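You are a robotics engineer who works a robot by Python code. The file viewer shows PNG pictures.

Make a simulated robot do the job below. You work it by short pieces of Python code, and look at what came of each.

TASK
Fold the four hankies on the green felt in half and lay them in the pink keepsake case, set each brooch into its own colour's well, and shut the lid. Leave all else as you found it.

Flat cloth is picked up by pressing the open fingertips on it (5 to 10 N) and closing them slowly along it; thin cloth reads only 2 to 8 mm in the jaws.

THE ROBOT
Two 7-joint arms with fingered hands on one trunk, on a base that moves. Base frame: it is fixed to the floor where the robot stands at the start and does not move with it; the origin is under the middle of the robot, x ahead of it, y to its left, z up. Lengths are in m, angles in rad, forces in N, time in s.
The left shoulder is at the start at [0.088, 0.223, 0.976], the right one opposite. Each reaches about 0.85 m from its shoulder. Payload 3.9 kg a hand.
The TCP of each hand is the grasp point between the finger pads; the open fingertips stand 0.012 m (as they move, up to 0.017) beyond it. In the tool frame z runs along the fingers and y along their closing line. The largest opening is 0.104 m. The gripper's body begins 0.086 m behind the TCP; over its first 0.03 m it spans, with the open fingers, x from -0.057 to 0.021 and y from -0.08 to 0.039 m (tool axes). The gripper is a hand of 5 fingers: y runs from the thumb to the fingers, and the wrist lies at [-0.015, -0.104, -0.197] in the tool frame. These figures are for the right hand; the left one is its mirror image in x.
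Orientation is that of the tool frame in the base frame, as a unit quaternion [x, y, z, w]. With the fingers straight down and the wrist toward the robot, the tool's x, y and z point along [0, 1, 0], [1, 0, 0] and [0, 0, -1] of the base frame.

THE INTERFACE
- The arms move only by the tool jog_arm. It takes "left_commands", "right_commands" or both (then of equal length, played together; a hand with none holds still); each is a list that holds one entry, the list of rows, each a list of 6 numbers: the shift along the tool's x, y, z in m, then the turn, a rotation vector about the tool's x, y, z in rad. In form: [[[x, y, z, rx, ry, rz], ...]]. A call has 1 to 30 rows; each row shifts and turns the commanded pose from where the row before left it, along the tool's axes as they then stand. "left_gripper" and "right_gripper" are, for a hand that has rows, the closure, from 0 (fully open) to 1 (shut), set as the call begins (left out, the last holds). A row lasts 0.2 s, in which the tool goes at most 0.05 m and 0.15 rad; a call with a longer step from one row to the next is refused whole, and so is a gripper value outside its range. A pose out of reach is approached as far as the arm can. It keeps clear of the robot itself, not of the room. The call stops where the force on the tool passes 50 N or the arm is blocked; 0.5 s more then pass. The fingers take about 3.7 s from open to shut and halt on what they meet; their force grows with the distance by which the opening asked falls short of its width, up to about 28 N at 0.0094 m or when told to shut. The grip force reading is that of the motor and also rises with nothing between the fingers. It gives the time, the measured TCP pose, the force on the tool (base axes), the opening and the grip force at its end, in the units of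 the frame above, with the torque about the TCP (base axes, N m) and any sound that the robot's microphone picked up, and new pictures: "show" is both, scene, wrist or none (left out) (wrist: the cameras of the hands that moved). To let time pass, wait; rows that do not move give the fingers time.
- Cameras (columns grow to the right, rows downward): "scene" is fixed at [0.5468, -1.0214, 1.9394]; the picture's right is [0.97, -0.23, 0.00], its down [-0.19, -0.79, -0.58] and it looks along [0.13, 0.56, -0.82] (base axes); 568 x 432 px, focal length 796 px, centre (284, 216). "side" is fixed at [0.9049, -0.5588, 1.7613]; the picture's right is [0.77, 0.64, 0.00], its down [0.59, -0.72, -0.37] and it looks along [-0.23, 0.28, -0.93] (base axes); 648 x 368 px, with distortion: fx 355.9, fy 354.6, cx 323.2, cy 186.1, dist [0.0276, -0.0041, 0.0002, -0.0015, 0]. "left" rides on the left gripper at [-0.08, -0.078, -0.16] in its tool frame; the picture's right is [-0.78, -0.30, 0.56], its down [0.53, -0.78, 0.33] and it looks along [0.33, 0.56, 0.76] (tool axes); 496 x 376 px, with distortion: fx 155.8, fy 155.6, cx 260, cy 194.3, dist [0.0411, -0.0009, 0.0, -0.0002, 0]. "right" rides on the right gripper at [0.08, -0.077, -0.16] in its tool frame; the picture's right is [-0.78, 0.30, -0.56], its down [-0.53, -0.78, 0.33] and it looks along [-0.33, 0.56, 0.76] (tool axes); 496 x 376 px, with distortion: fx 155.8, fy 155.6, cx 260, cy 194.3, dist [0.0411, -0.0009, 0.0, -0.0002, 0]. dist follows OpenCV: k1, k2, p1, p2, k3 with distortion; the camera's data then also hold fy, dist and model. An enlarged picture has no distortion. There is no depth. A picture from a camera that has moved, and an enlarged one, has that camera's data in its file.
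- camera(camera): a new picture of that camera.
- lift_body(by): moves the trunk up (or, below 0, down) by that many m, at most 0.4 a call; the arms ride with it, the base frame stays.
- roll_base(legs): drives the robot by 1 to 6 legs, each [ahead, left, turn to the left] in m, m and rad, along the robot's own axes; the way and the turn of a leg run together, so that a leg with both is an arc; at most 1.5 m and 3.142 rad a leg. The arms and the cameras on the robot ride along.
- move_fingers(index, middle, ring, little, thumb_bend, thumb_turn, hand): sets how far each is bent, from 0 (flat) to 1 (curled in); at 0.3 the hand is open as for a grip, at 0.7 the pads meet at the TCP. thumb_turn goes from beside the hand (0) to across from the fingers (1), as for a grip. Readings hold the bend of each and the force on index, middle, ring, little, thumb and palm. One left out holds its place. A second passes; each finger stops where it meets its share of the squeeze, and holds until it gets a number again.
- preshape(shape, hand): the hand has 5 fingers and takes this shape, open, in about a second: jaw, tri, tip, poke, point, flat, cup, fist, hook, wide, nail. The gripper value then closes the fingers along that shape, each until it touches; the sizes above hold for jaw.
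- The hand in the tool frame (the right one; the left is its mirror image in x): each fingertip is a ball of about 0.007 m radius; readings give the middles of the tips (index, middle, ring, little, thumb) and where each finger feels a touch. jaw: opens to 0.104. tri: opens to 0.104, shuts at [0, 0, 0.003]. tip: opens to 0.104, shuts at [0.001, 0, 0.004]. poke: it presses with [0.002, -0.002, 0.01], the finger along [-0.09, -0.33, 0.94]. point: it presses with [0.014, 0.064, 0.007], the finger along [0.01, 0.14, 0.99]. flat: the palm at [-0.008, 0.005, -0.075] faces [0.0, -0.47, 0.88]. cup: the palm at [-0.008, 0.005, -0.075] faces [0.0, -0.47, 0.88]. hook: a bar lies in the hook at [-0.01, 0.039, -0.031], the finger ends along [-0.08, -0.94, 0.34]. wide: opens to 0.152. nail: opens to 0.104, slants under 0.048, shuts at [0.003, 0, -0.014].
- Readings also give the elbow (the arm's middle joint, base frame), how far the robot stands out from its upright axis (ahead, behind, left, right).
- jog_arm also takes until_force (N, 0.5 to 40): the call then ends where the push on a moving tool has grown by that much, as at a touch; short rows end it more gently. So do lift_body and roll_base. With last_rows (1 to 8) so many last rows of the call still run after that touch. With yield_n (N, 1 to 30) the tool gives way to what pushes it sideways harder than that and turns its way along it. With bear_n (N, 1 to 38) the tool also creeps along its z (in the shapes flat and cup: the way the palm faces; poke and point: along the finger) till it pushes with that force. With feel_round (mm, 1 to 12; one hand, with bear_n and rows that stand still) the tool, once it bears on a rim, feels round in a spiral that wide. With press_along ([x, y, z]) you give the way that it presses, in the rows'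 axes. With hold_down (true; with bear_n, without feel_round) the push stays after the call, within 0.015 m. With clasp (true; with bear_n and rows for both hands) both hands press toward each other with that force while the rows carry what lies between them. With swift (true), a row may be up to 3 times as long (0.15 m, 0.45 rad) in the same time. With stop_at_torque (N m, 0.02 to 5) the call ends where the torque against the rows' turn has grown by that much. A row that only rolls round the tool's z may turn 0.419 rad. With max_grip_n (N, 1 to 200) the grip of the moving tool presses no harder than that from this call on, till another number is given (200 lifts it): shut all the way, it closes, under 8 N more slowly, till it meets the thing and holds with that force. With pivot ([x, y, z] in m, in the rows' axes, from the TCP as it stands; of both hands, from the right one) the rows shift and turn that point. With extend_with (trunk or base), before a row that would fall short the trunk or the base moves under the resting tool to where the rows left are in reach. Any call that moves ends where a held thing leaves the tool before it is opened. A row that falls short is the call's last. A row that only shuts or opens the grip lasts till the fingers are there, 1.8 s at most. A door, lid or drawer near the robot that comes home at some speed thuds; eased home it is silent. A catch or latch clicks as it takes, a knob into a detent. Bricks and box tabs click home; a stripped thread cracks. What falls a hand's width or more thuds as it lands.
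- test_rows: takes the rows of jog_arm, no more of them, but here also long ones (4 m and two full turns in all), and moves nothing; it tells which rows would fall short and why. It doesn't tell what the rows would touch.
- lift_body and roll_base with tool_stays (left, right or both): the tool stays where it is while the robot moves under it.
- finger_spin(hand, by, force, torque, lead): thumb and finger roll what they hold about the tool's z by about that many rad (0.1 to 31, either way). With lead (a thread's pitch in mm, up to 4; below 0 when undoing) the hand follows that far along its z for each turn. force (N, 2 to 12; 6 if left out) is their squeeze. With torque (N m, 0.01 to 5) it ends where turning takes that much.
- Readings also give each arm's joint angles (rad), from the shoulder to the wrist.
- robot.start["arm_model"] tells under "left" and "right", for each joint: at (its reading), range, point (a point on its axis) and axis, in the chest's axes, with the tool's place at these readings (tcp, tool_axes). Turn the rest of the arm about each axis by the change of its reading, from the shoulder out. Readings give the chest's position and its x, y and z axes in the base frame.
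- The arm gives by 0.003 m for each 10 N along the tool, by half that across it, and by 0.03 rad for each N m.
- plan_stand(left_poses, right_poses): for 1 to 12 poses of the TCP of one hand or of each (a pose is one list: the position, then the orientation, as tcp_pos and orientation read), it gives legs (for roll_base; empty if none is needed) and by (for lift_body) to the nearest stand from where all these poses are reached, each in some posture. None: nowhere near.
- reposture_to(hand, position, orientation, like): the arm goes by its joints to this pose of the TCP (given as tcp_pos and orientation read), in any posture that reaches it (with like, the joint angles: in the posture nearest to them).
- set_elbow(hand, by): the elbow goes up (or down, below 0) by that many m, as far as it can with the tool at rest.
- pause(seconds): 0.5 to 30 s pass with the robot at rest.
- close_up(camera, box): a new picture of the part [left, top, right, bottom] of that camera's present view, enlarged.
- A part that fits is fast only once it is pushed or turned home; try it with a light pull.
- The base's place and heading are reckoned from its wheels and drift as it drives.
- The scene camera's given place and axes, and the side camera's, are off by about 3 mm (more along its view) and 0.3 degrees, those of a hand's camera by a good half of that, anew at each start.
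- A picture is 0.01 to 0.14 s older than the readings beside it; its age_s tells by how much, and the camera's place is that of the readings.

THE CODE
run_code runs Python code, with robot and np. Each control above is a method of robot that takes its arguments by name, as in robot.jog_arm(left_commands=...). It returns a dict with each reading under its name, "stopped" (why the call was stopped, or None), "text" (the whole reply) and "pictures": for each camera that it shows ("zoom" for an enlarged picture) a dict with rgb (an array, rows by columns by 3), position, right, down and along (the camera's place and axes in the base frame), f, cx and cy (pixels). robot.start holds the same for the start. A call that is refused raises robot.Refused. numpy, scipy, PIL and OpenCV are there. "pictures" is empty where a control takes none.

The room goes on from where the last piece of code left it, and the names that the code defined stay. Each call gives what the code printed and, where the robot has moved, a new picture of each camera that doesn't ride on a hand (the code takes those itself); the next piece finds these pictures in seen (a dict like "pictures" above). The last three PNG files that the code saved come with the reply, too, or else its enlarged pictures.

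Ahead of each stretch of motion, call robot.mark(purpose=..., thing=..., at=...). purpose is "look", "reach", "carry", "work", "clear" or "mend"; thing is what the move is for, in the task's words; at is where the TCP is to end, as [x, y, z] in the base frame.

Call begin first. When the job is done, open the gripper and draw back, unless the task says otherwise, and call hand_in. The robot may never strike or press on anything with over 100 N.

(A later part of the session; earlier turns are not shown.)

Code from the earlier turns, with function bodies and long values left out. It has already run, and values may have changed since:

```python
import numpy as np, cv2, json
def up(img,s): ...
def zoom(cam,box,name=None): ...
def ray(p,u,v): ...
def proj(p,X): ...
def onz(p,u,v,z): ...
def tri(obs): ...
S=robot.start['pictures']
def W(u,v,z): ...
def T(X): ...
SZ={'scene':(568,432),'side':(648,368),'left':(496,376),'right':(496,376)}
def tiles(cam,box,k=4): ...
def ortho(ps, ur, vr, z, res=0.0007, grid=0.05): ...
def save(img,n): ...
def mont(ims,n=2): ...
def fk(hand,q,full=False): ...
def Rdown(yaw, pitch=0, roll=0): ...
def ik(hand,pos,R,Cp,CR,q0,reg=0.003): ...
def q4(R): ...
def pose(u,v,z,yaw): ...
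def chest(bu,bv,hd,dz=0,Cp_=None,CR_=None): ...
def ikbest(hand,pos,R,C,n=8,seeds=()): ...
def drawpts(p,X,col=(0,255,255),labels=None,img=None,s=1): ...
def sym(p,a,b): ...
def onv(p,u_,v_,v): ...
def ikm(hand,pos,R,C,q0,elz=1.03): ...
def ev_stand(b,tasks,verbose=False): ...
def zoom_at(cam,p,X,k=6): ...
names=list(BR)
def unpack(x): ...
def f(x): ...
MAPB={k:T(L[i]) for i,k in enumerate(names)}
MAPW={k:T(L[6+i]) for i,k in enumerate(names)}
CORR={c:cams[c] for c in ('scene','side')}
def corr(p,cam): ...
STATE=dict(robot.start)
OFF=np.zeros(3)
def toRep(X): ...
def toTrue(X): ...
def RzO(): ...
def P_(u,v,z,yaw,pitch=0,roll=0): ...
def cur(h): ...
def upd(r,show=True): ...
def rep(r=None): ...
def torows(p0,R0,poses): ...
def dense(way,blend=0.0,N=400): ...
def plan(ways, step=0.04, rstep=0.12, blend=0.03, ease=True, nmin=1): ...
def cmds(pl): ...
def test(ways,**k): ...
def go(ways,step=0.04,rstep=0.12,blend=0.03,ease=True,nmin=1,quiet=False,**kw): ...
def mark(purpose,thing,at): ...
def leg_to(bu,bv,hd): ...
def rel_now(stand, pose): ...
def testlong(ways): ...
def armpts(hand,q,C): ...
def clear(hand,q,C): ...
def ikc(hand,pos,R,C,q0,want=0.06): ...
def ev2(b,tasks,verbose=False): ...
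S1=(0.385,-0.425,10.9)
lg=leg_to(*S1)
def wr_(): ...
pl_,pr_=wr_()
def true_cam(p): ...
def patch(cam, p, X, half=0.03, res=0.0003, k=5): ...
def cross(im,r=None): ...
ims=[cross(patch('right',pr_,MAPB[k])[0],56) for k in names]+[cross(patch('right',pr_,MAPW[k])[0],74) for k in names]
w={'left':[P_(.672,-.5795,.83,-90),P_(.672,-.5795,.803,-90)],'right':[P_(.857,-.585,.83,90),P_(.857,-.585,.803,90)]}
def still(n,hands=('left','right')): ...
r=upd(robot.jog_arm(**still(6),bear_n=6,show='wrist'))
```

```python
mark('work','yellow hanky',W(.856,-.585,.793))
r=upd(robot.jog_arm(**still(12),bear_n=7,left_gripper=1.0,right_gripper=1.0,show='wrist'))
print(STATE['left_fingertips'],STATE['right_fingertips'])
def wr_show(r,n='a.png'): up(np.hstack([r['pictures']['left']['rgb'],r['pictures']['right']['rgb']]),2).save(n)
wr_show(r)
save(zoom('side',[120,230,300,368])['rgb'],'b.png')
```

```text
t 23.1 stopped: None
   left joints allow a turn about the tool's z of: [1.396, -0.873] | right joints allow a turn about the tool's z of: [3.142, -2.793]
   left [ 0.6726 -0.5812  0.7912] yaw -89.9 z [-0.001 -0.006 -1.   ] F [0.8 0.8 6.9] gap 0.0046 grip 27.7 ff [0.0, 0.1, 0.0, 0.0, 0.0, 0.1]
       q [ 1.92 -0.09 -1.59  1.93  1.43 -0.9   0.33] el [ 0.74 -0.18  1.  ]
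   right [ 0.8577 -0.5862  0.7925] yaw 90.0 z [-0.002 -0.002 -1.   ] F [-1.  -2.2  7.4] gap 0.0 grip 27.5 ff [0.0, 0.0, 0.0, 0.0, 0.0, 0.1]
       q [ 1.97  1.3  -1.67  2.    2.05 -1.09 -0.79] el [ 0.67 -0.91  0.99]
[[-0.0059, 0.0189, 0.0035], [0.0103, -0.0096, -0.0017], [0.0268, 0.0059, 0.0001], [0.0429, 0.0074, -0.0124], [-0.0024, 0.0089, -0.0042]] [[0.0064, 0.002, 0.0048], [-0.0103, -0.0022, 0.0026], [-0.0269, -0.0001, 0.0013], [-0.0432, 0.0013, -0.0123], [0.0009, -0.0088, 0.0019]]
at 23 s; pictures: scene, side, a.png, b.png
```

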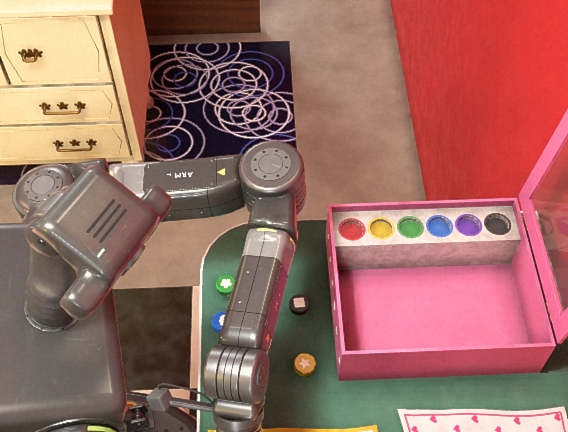

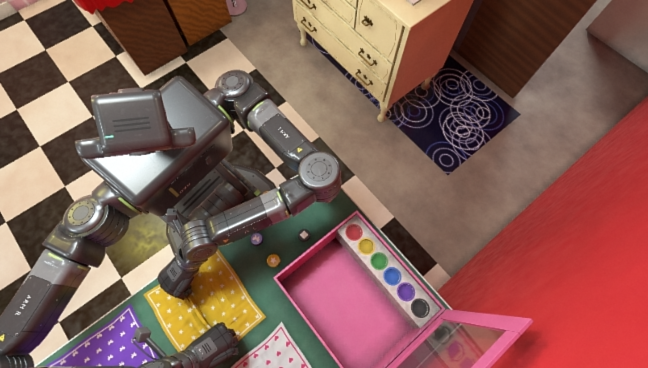

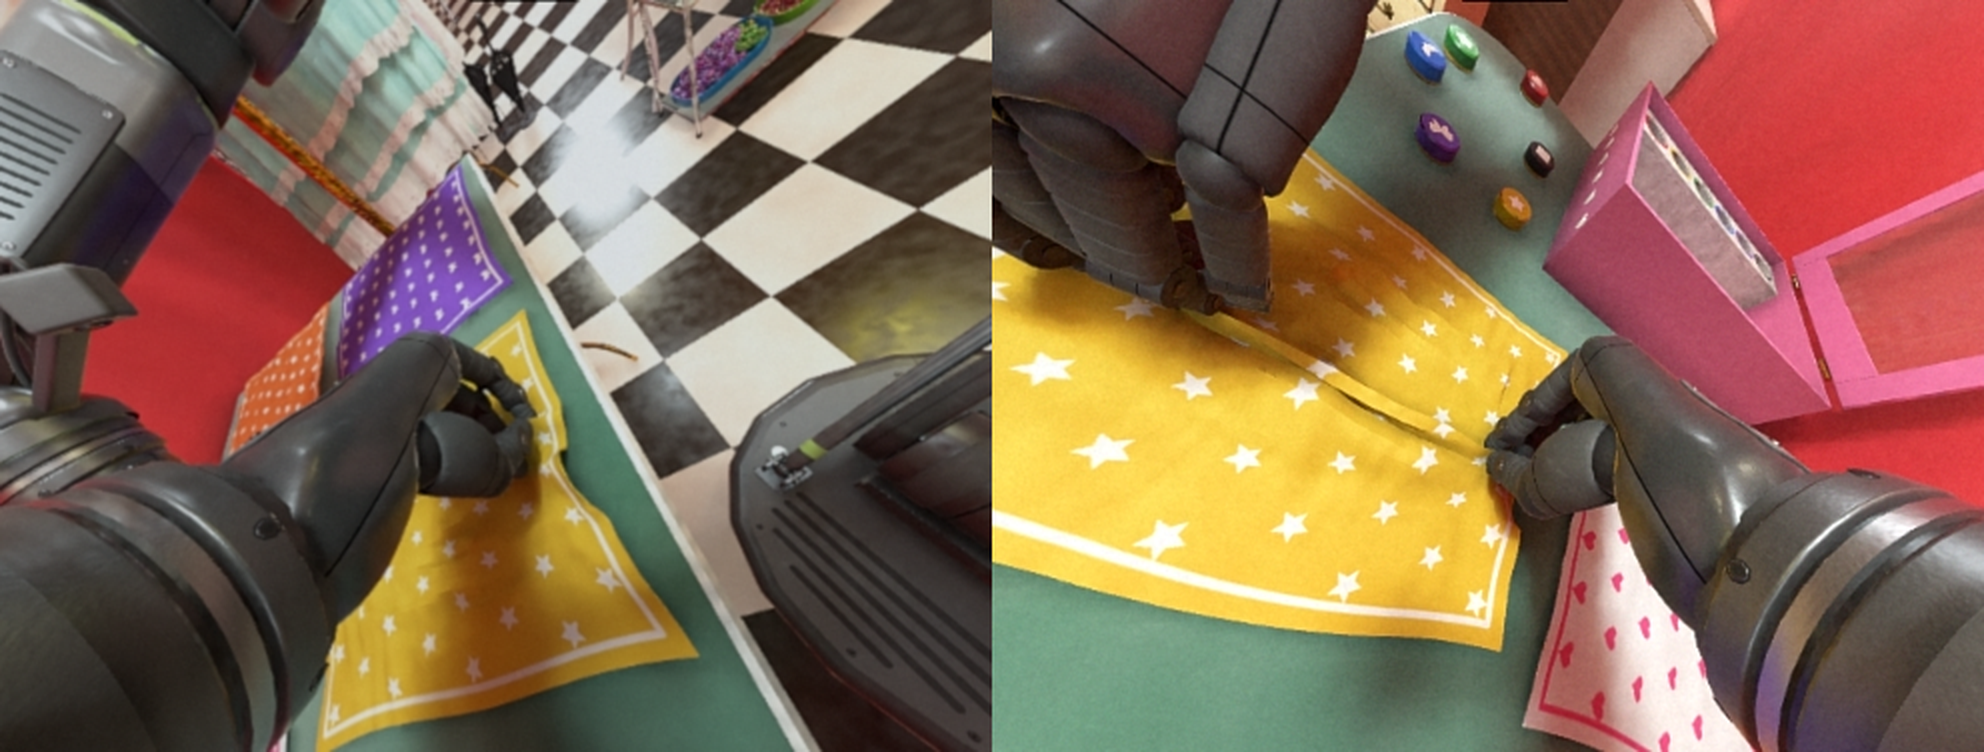

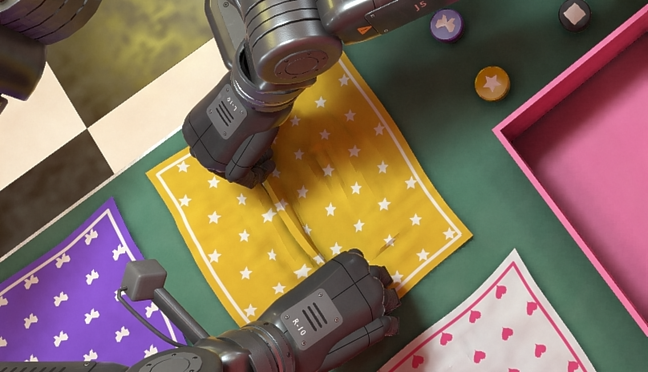

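```python
def side_ortho(ur,vr,z,res=0.0006,cam='side',k=3):
    p=S[cam]; c=np.array([W(u,v,z) for u in ur for v in vr]); uv=proj(p,c)[0]; w,h=SZ[cam]
    box=[max(0,uv[:,0].min()),max(0,uv[:,1].min()),min(w,uv[:,0].max()),min(h,uv[:,1].max())]
    box[0]=min(box[0],w-w/k); box[1]=min(box[1],h-h/k)
    return ortho([corr(x,cam) for x in tiles(cam,box,k)],ur,vr,z,res)
o1=side_ortho((0.6,0.95),(-0.75,-0.42),0.783)
def shift(h,du=0,dv=0,dz=0):
    p,R=cur(h); return (p+RzO()@W(du,dv,dz),R)
mark('work','yellow hanky',W(.856,-.585,.84))
r=go({h:[shift(h,dz=0.045)] for h in ('left','right')},step=0.012,show='wrist')
wr_show(r)
save(np.hstack([o1,side_ortho((0.6,0.95),(-0.75,-0.42),0.783)]),'b.png')
```

```text
t 24.6 stopped: None
   left joints allow a turn about the tool's z of: [1.222, -0.873] | right joints allow a turn about the tool's z of: [3.491, -2.618]
   left [ 0.6722 -0.581   0.8328] yaw -90.0 z [-0.     0.002 -1.   ] F [0.3 0.2 0. ] gap 0.0037 grip 28.8 ff [0.1, 0.1, 0.0, 0.0, 0.1, 0.0]
       q [ 2.01 -0.09 -1.51  1.91  1.55 -0.93  0.31] el [ 0.74 -0.18  1.03]
   right [ 0.8573 -0.5863  0.835 ] yaw 90.0 z [-0.004 -0.002 -1.   ] F [ 0.  -0.1  0. ] gap 0.0 grip 28.1 ff [0.1, 0.1, 0.1, 0.1, 0.0, 0.0]
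       q [ 2.03  1.29 -1.6   1.99  2.1  -1.19 -0.74] el [ 0.67 -0.91  1.  ]
at 25 s; pictures: scene, side, a.png, b.png
```

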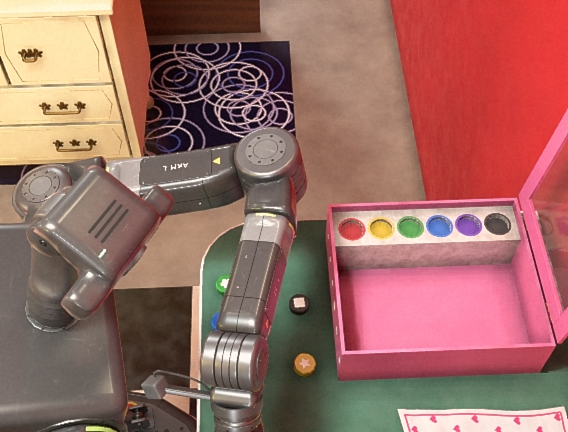

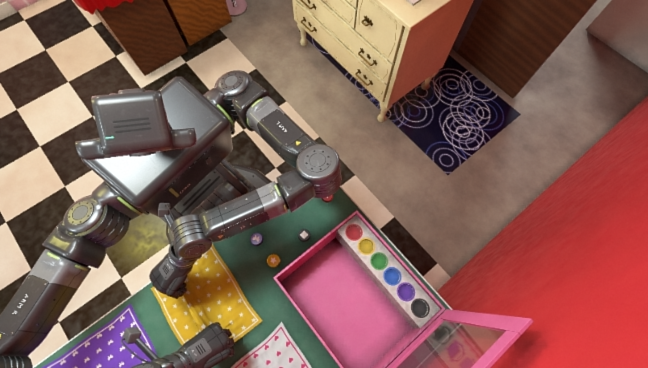

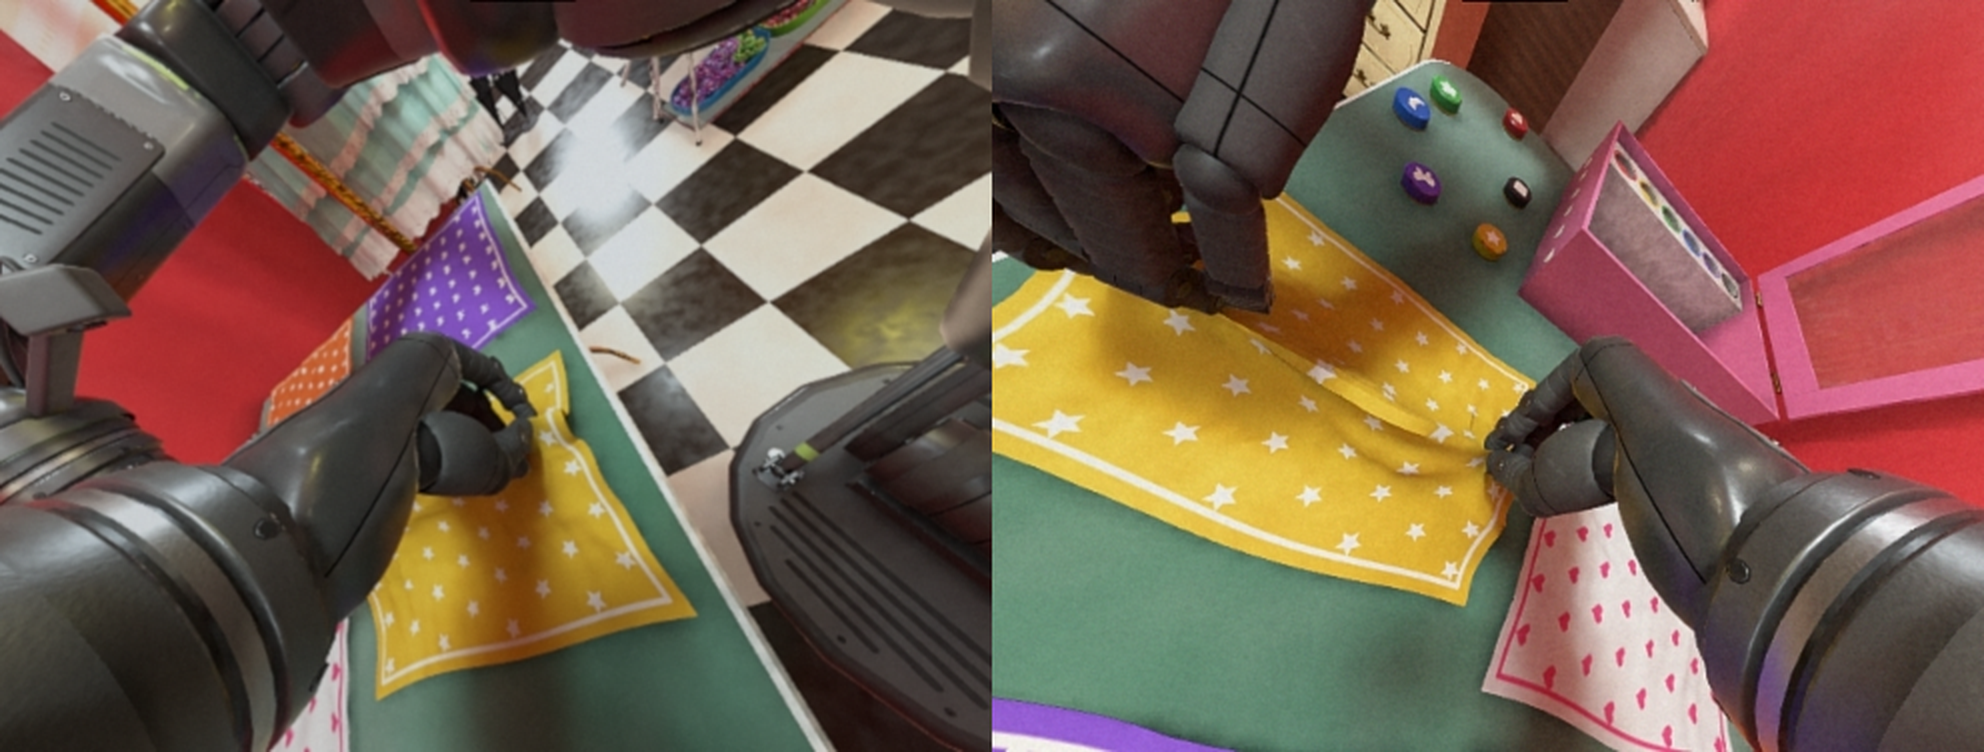

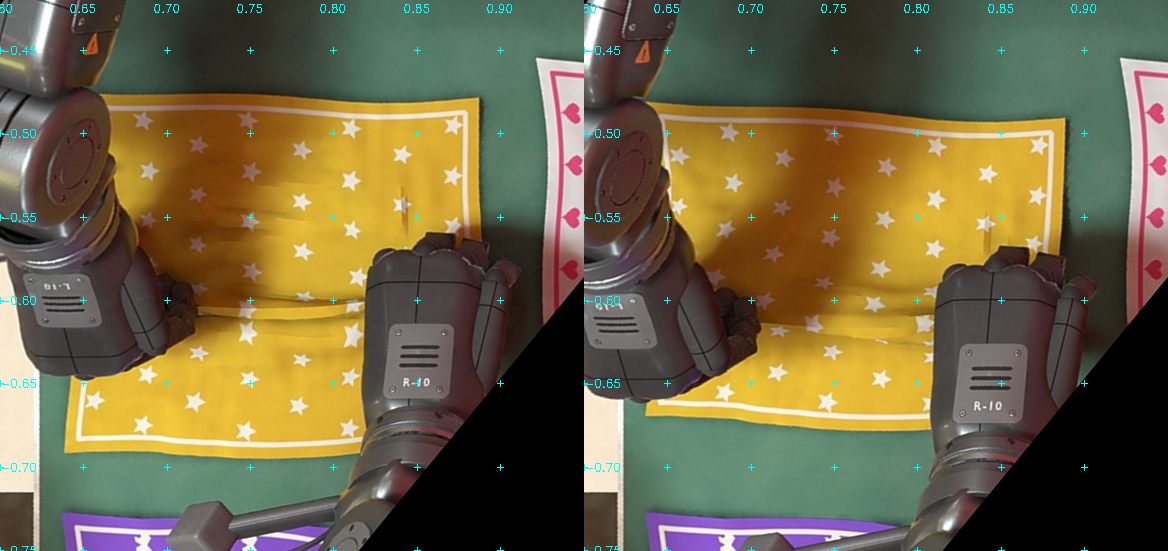

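```python
mark('carry','yellow hanky',W(1.072,-.50,.97))
w={'left':[P_(.672,-.58,.93,-90),P_(.885,-.50,.97,-90)],'right':[P_(.857,-.586,.93,90),P_(1.072,-.50,.97,90,0,-8)]}
test(w,step=0.025); r=go(w,step=0.025,blend=0.04,show='wrist')
wr_show(r)
save(mont([zoom('side',[220,230,420,368])['rgb'],zoom('scene',[300,220,568,432])['rgb']]),'b.png')
```

```text
TEST: every row is in reach
left fingertips at the last pose, as now bent (base frame): [[0.762, -0.67, 0.967], [0.784, -0.646, 0.97], [0.798, -0.662, 0.97], [0.813, -0.667, 0.982], [0.768, -0.661, 0.974]]
right fingertips at the last pose, as now bent (base frame): [[0.95, -0.686, 0.966], [0.966, -0.692, 0.969], [0.982, -0.693, 0.974], [0.996, -0.694, 0.99], [0.954, -0.696, 0.969]]
t 28.4 stopped: None
   left joints allow a turn about the tool's z of: [0.524, -1.92] | right joints allow a turn about the tool's z of: [1.92, -0.349]
   left [ 0.8856 -0.4995  0.9688] yaw -89.9 z [-0.002  0.002 -1.   ] F [2.2 0.1 0.1] gap 0.0037 grip 27.9 ff [0.0, 0.1, 0.1, 0.1, 0.0, 0.0]
       q [ 2.2  -0.02 -1.46  1.12  2.19 -1.26 -0.58] el [ 0.72 -0.16  1.09]
   right [ 1.0722 -0.5008  0.9706] yaw 90.1 z [ 0.142  0.004 -0.99 ] F [-2.3  0.2 -0.1] gap 0.0 grip 28.0 ff [0.0, 0.1, 0.1, 0.1, 0.1, 0.1]
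       q [ 2.16  0.57 -1.51  0.89  2.12 -1.46 -1.03] el [ 0.8  -0.73  1.07]
at 29 s; pictures: scene, side, a.png, b.png
```

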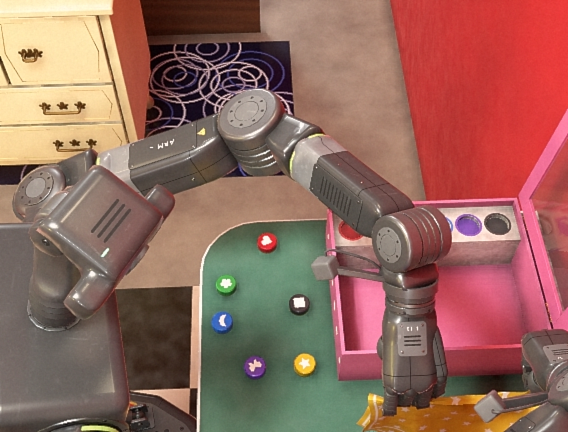

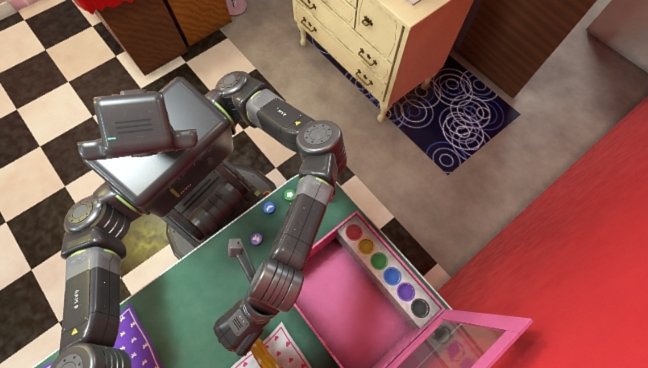

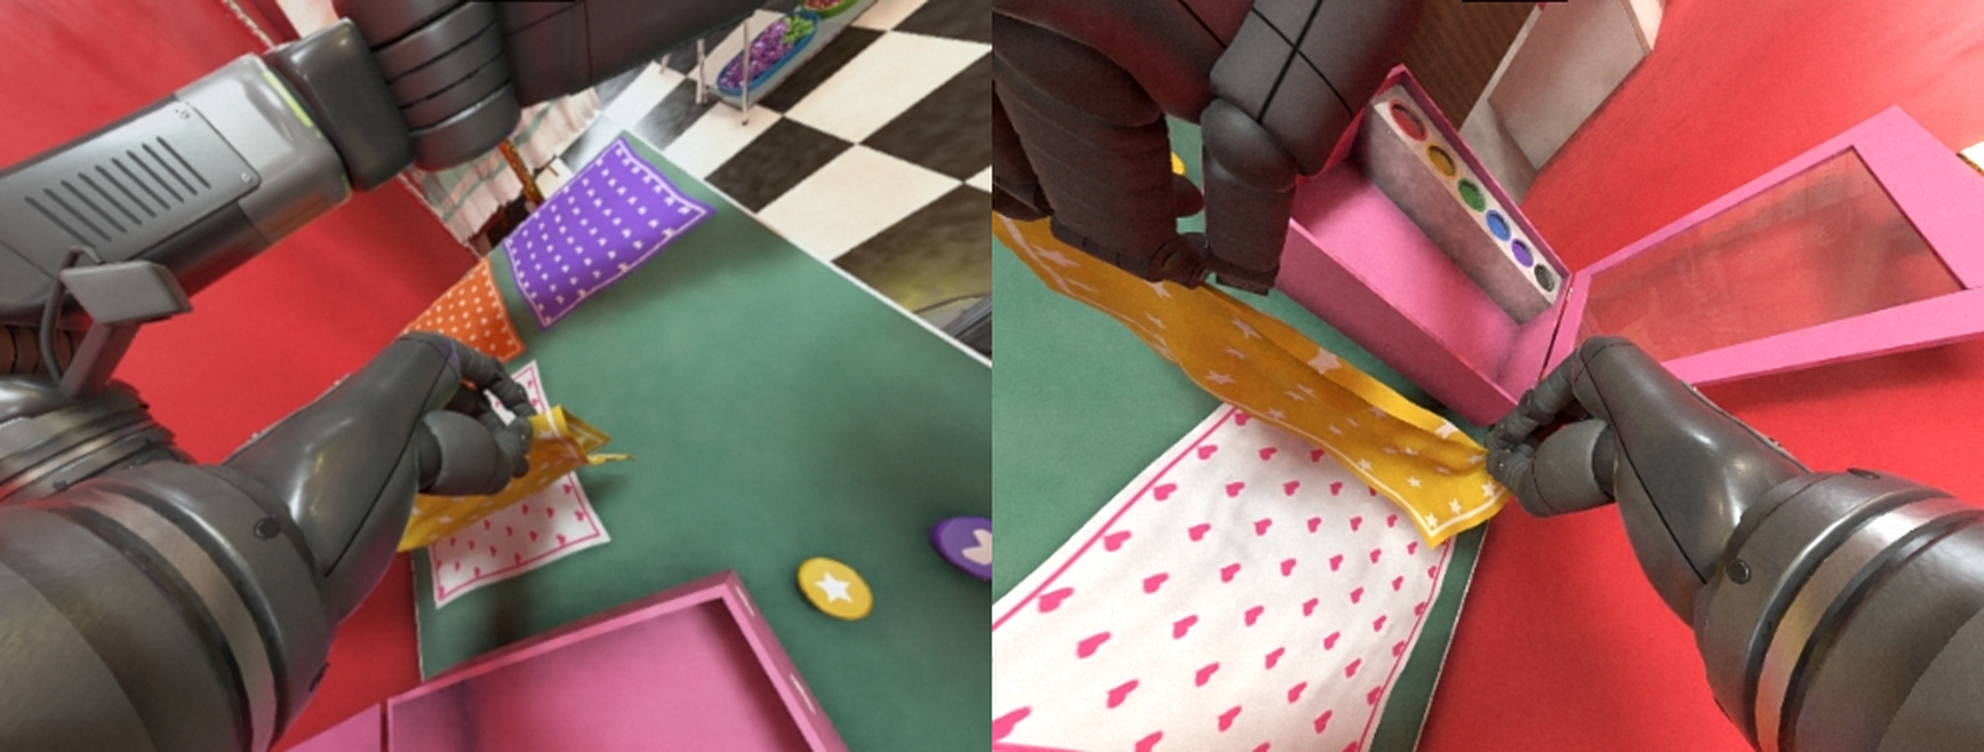

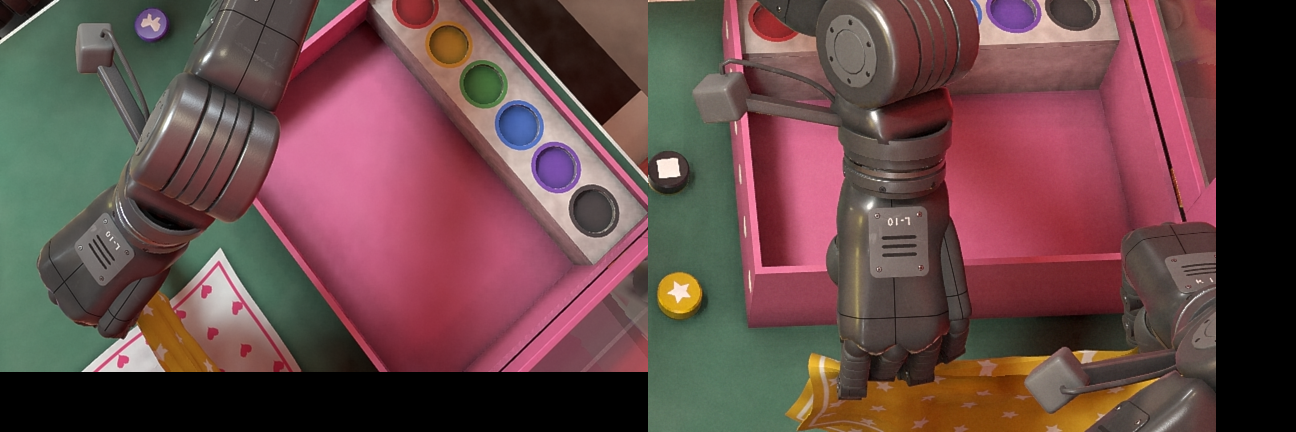

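```python
pl_,pr_=r['pictures']['left'],r['pictures']['right']
save(np.hstack([ortho([true_cam(x) for x in tiles('left',[190,50,370,200],3)],(0.6,1.22),(-1.02,-0.42),0.783,0.0008),ortho([true_cam(x) for x in tiles('right',[0,190,260,376],2)],(0.85,1.22),(-1.02,-0.42),0.783,0.0008)]),'c.png')
def both(u,v,z,sp=0.184,pitch=0,roll=8,cfg='A',dv=0.0):
    if cfg=='A': return {'left':P_(u,v,z,-90,pitch,0),'right':P_(u+sp,v+dv,z,90,pitch,-roll)}
    return {'right':P_(u,v,z,90,pitch,0),'left':P_(u+sp,v+dv,z,-90,pitch,roll)}
def seq(*bs): return {h:[b[h] for b in bs] for h in ('left','right')}
mark('carry','yellow hanky',W(1.071,-.262,.81))
w=seq(both(.887,-.39,.93,pitch=4),both(.887,-.335,.878,pitch=8))
test(w,step=0.018); r=go(w,step=0.018,blend=0.03,show='wrist')
wr_show(r)
def case_show(n='b.png'): save(mont([zoom('side',[260,230,450,368])['rgb'],zoom('scene',[320,215,568,400])['rgb']]),n)
case_show()
```

```text
TEST: every row is in reach
left fingertips at the last pose, as now bent (base frame): [[0.795, -0.509, 0.872], [0.817, -0.486, 0.879], [0.831, -0.502, 0.877], [0.846, -0.508, 0.889], [0.8, -0.501, 0.881]]
right fingertips at the last pose, as now bent (base frame): [[0.98, -0.523, 0.873], [0.996, -0.53, 0.877], [1.013, -0.53, 0.881], [1.027, -0.529, 0.897], [0.984, -0.533, 0.877]]
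t 32.4 stopped: None
   left joints allow a turn about the tool's z of: [1.222, -3.142] | right joints allow a turn about the tool's z of: [1.396, -0.175]
   left [ 0.8877 -0.3346  0.8778] yaw -90.1 z [ 0.002  0.132 -0.991] F [ 0.5 -0.   0.1] gap 0.0037 grip 27.8 ff [0.0, 0.0, 0.0, 0.0, 0.0, 0.1]
       q [ 2.07  0.36 -1.55  1.45  2.08 -1.29 -0.69] el [ 0.7  -0.03  1.05]
   right [ 1.071  -0.3346  0.878 ] yaw 89.9 z [ 0.141 -0.136 -0.981] F [-0.1 -0.1  0. ] gap 0.0 grip 28.5 ff [0.0, 0.1, 0.0, 0.0, 0.1, 0.0]
       q [ 2.06  0.18 -1.64  0.73  2.03 -1.27 -0.9 ] el [ 0.82 -0.6   1.05]
at 33 s; pictures: scene, side, c.png, a.png, b.png
```

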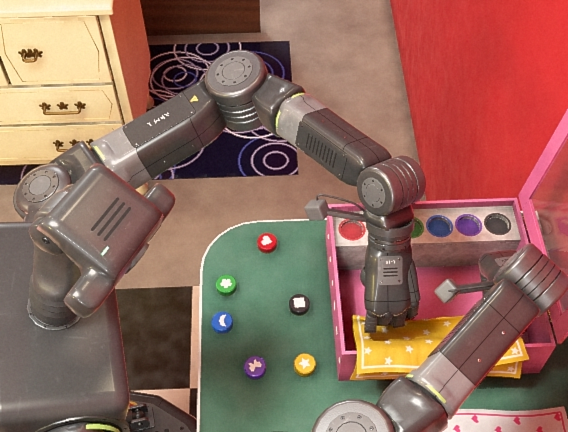

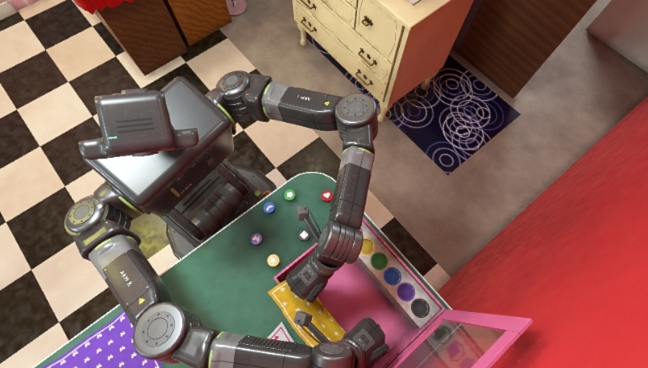

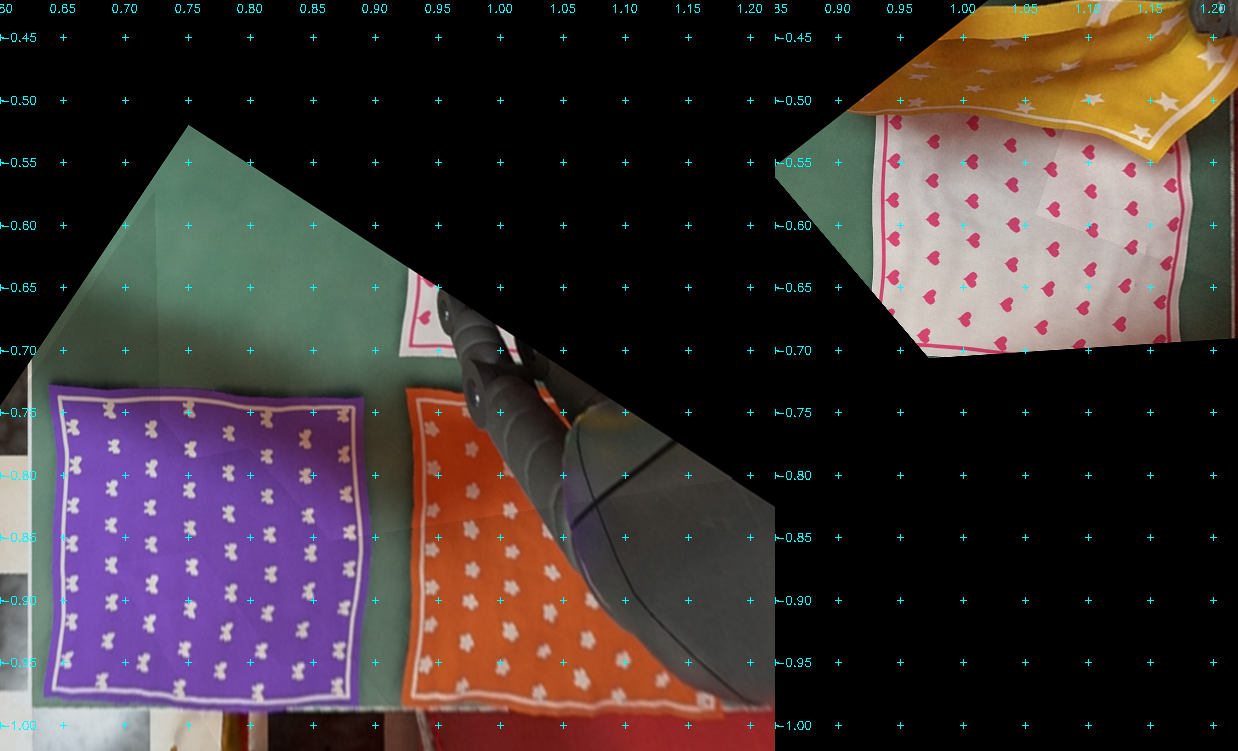

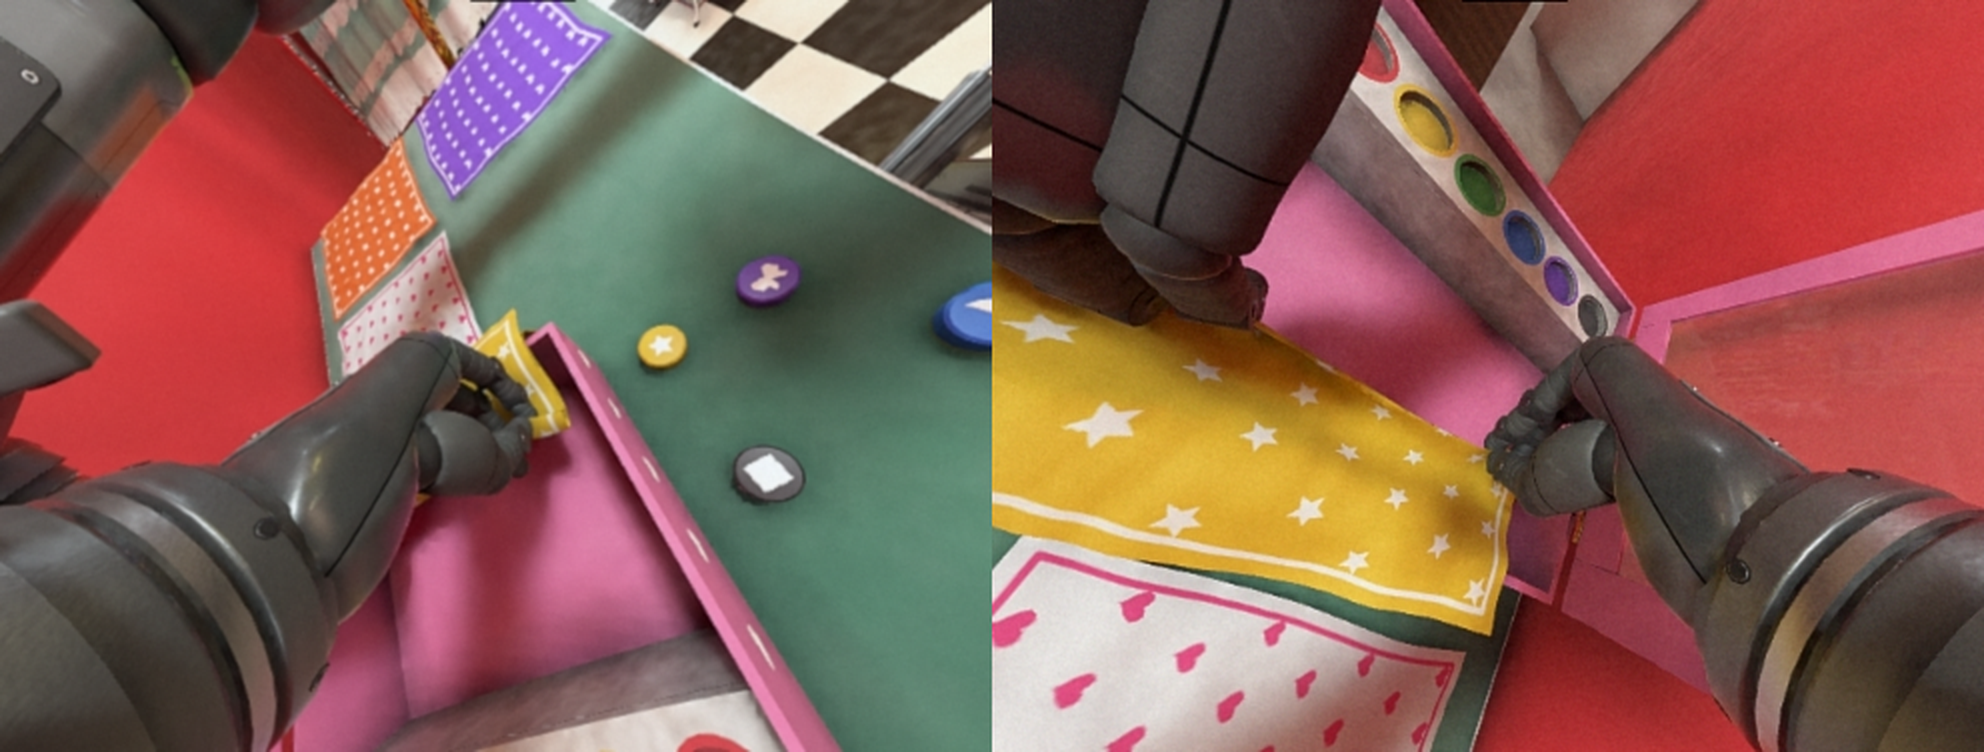

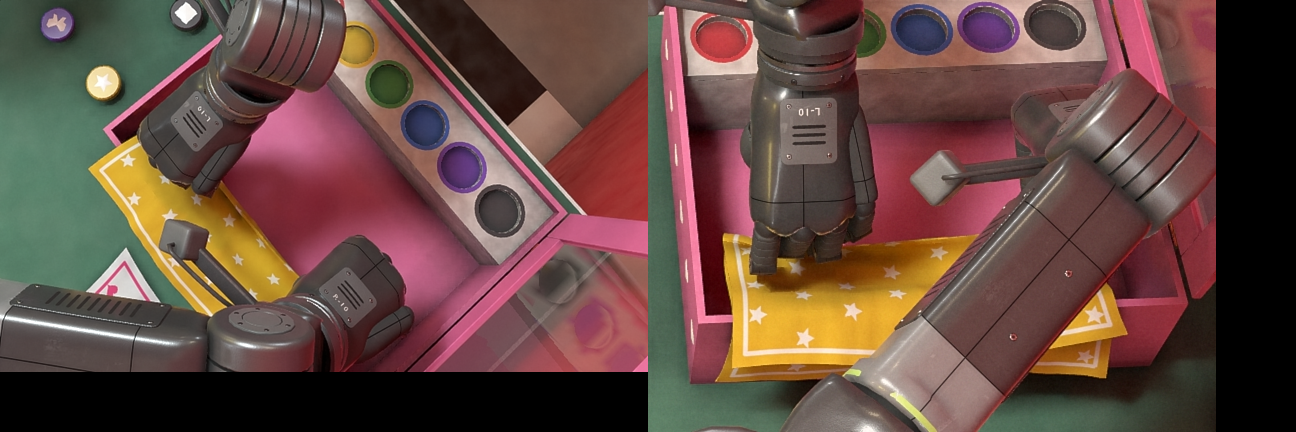

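```python
w=seq(both(.889,-.283,.848,pitch=10),both(.889,-.26,.815,pitch=10))
test(w,step=0.012); r=go(w,step=0.012,blend=0.015,show='wrist')
wr_show(r); case_show()
```

```text
TEST: every row is in reach
left fingertips at the last pose, as now bent (base frame): [[0.81, -0.436, 0.809], [0.832, -0.412, 0.817], [0.846, -0.428, 0.815], [0.861, -0.435, 0.826], [0.816, -0.428, 0.818]]
right fingertips at the last pose, as now bent (base frame): [[0.996, -0.45, 0.81], [1.012, -0.457, 0.814], [1.029, -0.457, 0.818], [1.043, -0.455, 0.833], [1.0, -0.461, 0.814]]
t 37.4 stopped: None
   left joints allow a turn about the tool's z of: [1.222, -2.443] | right joints allow a turn about the tool's z of: [0.0, 0.0]
   left [ 0.8882 -0.2599  0.8151] yaw -90.0 z [-0.003  0.176 -0.984] F [0.7 0.2 0.4] gap 0.0037 grip 27.9 ff [0.1, 0.0, 0.1, 0.0, 0.0, 0.0]
       q [ 1.99  0.52 -1.62  1.52  2.02 -1.26 -0.82] el [0.68 0.01 1.02]
   right [ 1.0723 -0.2598  0.8152] yaw 89.9 z [ 0.141 -0.172 -0.975] F [-0.4  0.   0. ] gap 0.0 grip 28.3 ff [0.0, 0.1, 0.1, 0.1, 0.0, 0.0]
       q [ 1.93 -0.3  -2.14  0.01  2.53 -1.32 -1.16] el [ 0.78 -0.46  1.  ]
at 37 s; pictures: scene, side, a.png, b.png
```

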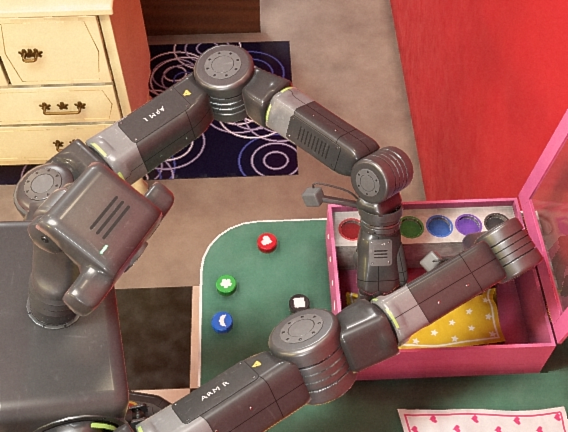

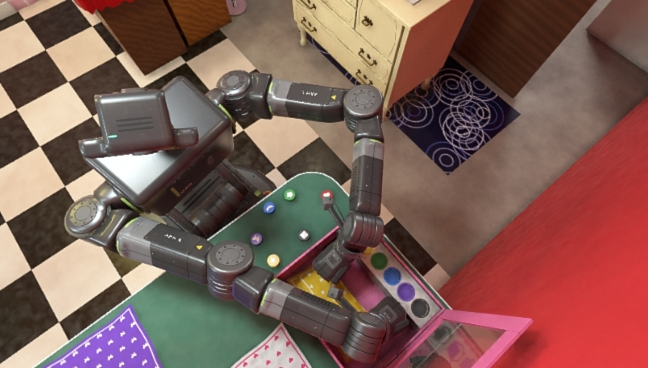

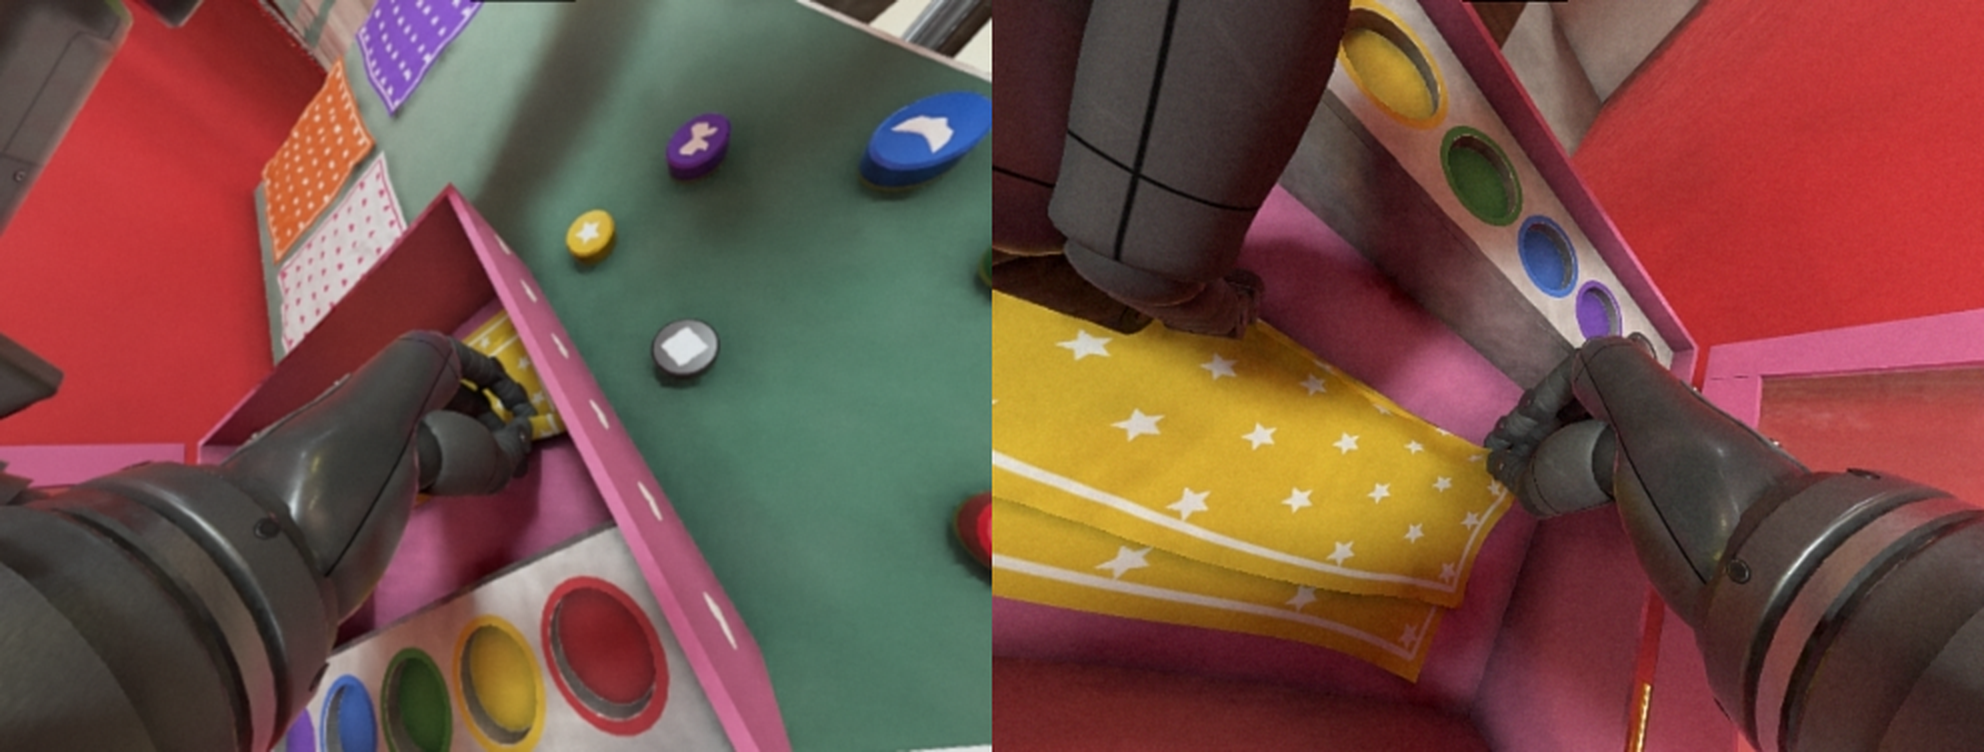

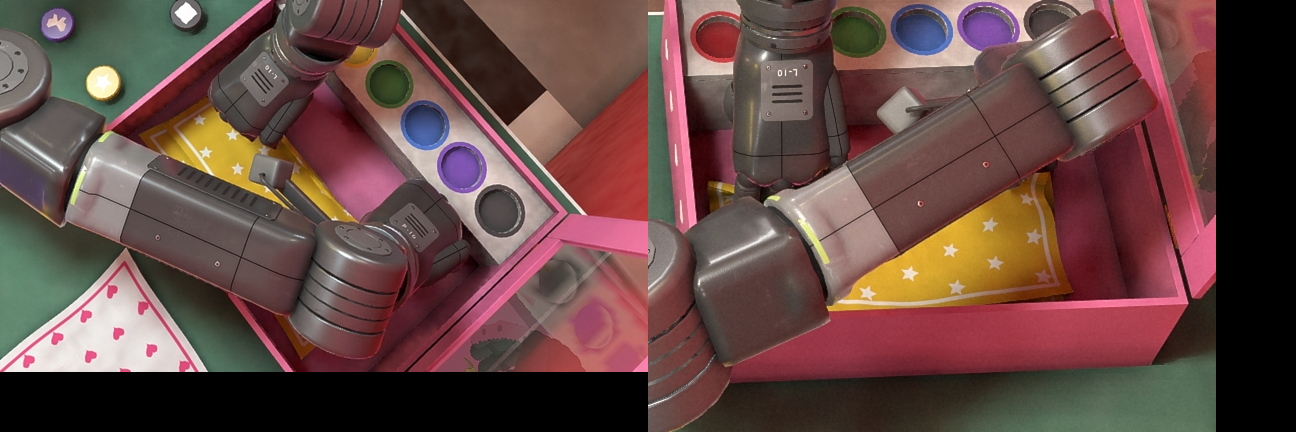

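```python
o1=ortho([true_cam(r['pictures']['right'])],(0.83,1.16),(-0.42,-0.19),0.79,0.0005)
mark('clear','yellow hanky',W(1.07,-.29,.94))
upd(robot.jog_arm(**still(3),left_gripper=0.7,right_gripper=0.7))
w=seq(both(.889,-.262,.85,pitch=10,sp=0.182),both(.889,-.30,.935,pitch=5,sp=0.182))
test(w,step=0.02); r=go(w,step=0.02,blend=0.02,show='wrist')
wr_show(r); case_show()
save(np.hstack([o1,ortho([true_cam(r['pictures']['right'])],(0.83,1.16),(-0.42,-0.19),0.79,0.0005)]),'c.png')
```

```text
t 39.3 stopped: None
   left joints allow a turn about the tool's z of: [1.222, -2.443] | right joints allow a turn about the tool's z of: [0.0, 0.0]
   left [ 0.888  -0.26    0.8151] yaw -90.0 z [-0.001  0.176 -0.984] F [-0.   0.1  0.6] gap 0.0294 grip 0.0 ff [0.1, 0.1, 0.0, 0.0, 0.1, 0.0]
       q [ 1.99  0.52 -1.62  1.52  2.02 -1.26 -0.82] el [0.68 0.01 1.02]
   right [ 1.0722 -0.2596  0.8151] yaw 89.9 z [ 0.141 -0.172 -0.975] F [ 0.2 -0.4 -0.1] gap 0.0331 grip 0.1 ff [0.0, 0.4, 0.0, 0.0, 0.1, 0.0]
       q [ 1.93 -0.3  -2.14  0.01  2.53 -1.32 -1.17] el [ 0.78 -0.46  1.  ]
TEST: right hand would fall short: row 1 (row 1: joint 4 at its end (1 is at the shoulder); short by 0.009 m and 0.0 rad; another posture of the arm reaches the last pose; with extend_with the robot looks for a place from which the rows are in reach)
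left fingertips at the last pose, as now bent (base frame): [[0.804, -0.479, 0.929], [0.821, -0.481, 0.929], [0.837, -0.485, 0.933], [0.85, -0.491, 0.945], [0.818, -0.434, 0.934]]
right fingertips at the last pose, as now bent (base frame): [[0.993, -0.469, 0.928], [1.01, -0.471, 0.932], [1.024, -0.474, 0.937], [1.039, -0.474, 0.951], [0.99, -0.516, 0.934]]
t 40.7 stopped: None
   right hand out of reach, approached as far as the arm can: row 1 (row 1: joint 4 at its end (1 is at the shoulder); short by 0.009 m and 0.0 rad) | left joints allow a turn about the tool's z of: [1.222, -2.269] | right joints allow a turn about the tool's z of: [0.0, 0.0]
   left [ 0.8882 -0.2608  0.8247] yaw -90.0 z [-0.001  0.176 -0.984] F [ 0.2  0.1 -0.6] gap 0.0294 grip 0.0 ff [0.0, 0.0, 0.0, 0.0, 0.1, 0.1]
       q [ 2.    0.52 -1.61  1.51  2.03 -1.28 -0.81] el [0.68 0.01 1.02]
   right [ 1.072  -0.2607  0.8148] yaw 90.0 z [ 0.139 -0.174 -0.975] F [ 0.3 -0.   0.2] gap 0.0326 grip 0.1 ff [0.0, 0.0, 0.0, 0.1, 0.1, 0.0]
       q [ 1.93 -0.3  -2.14  0.    2.53 -1.33 -1.17] el [ 0.78 -0.46  1.  ]
at 41 s; pictures: scene, side, a.png, b.png, c.png
```

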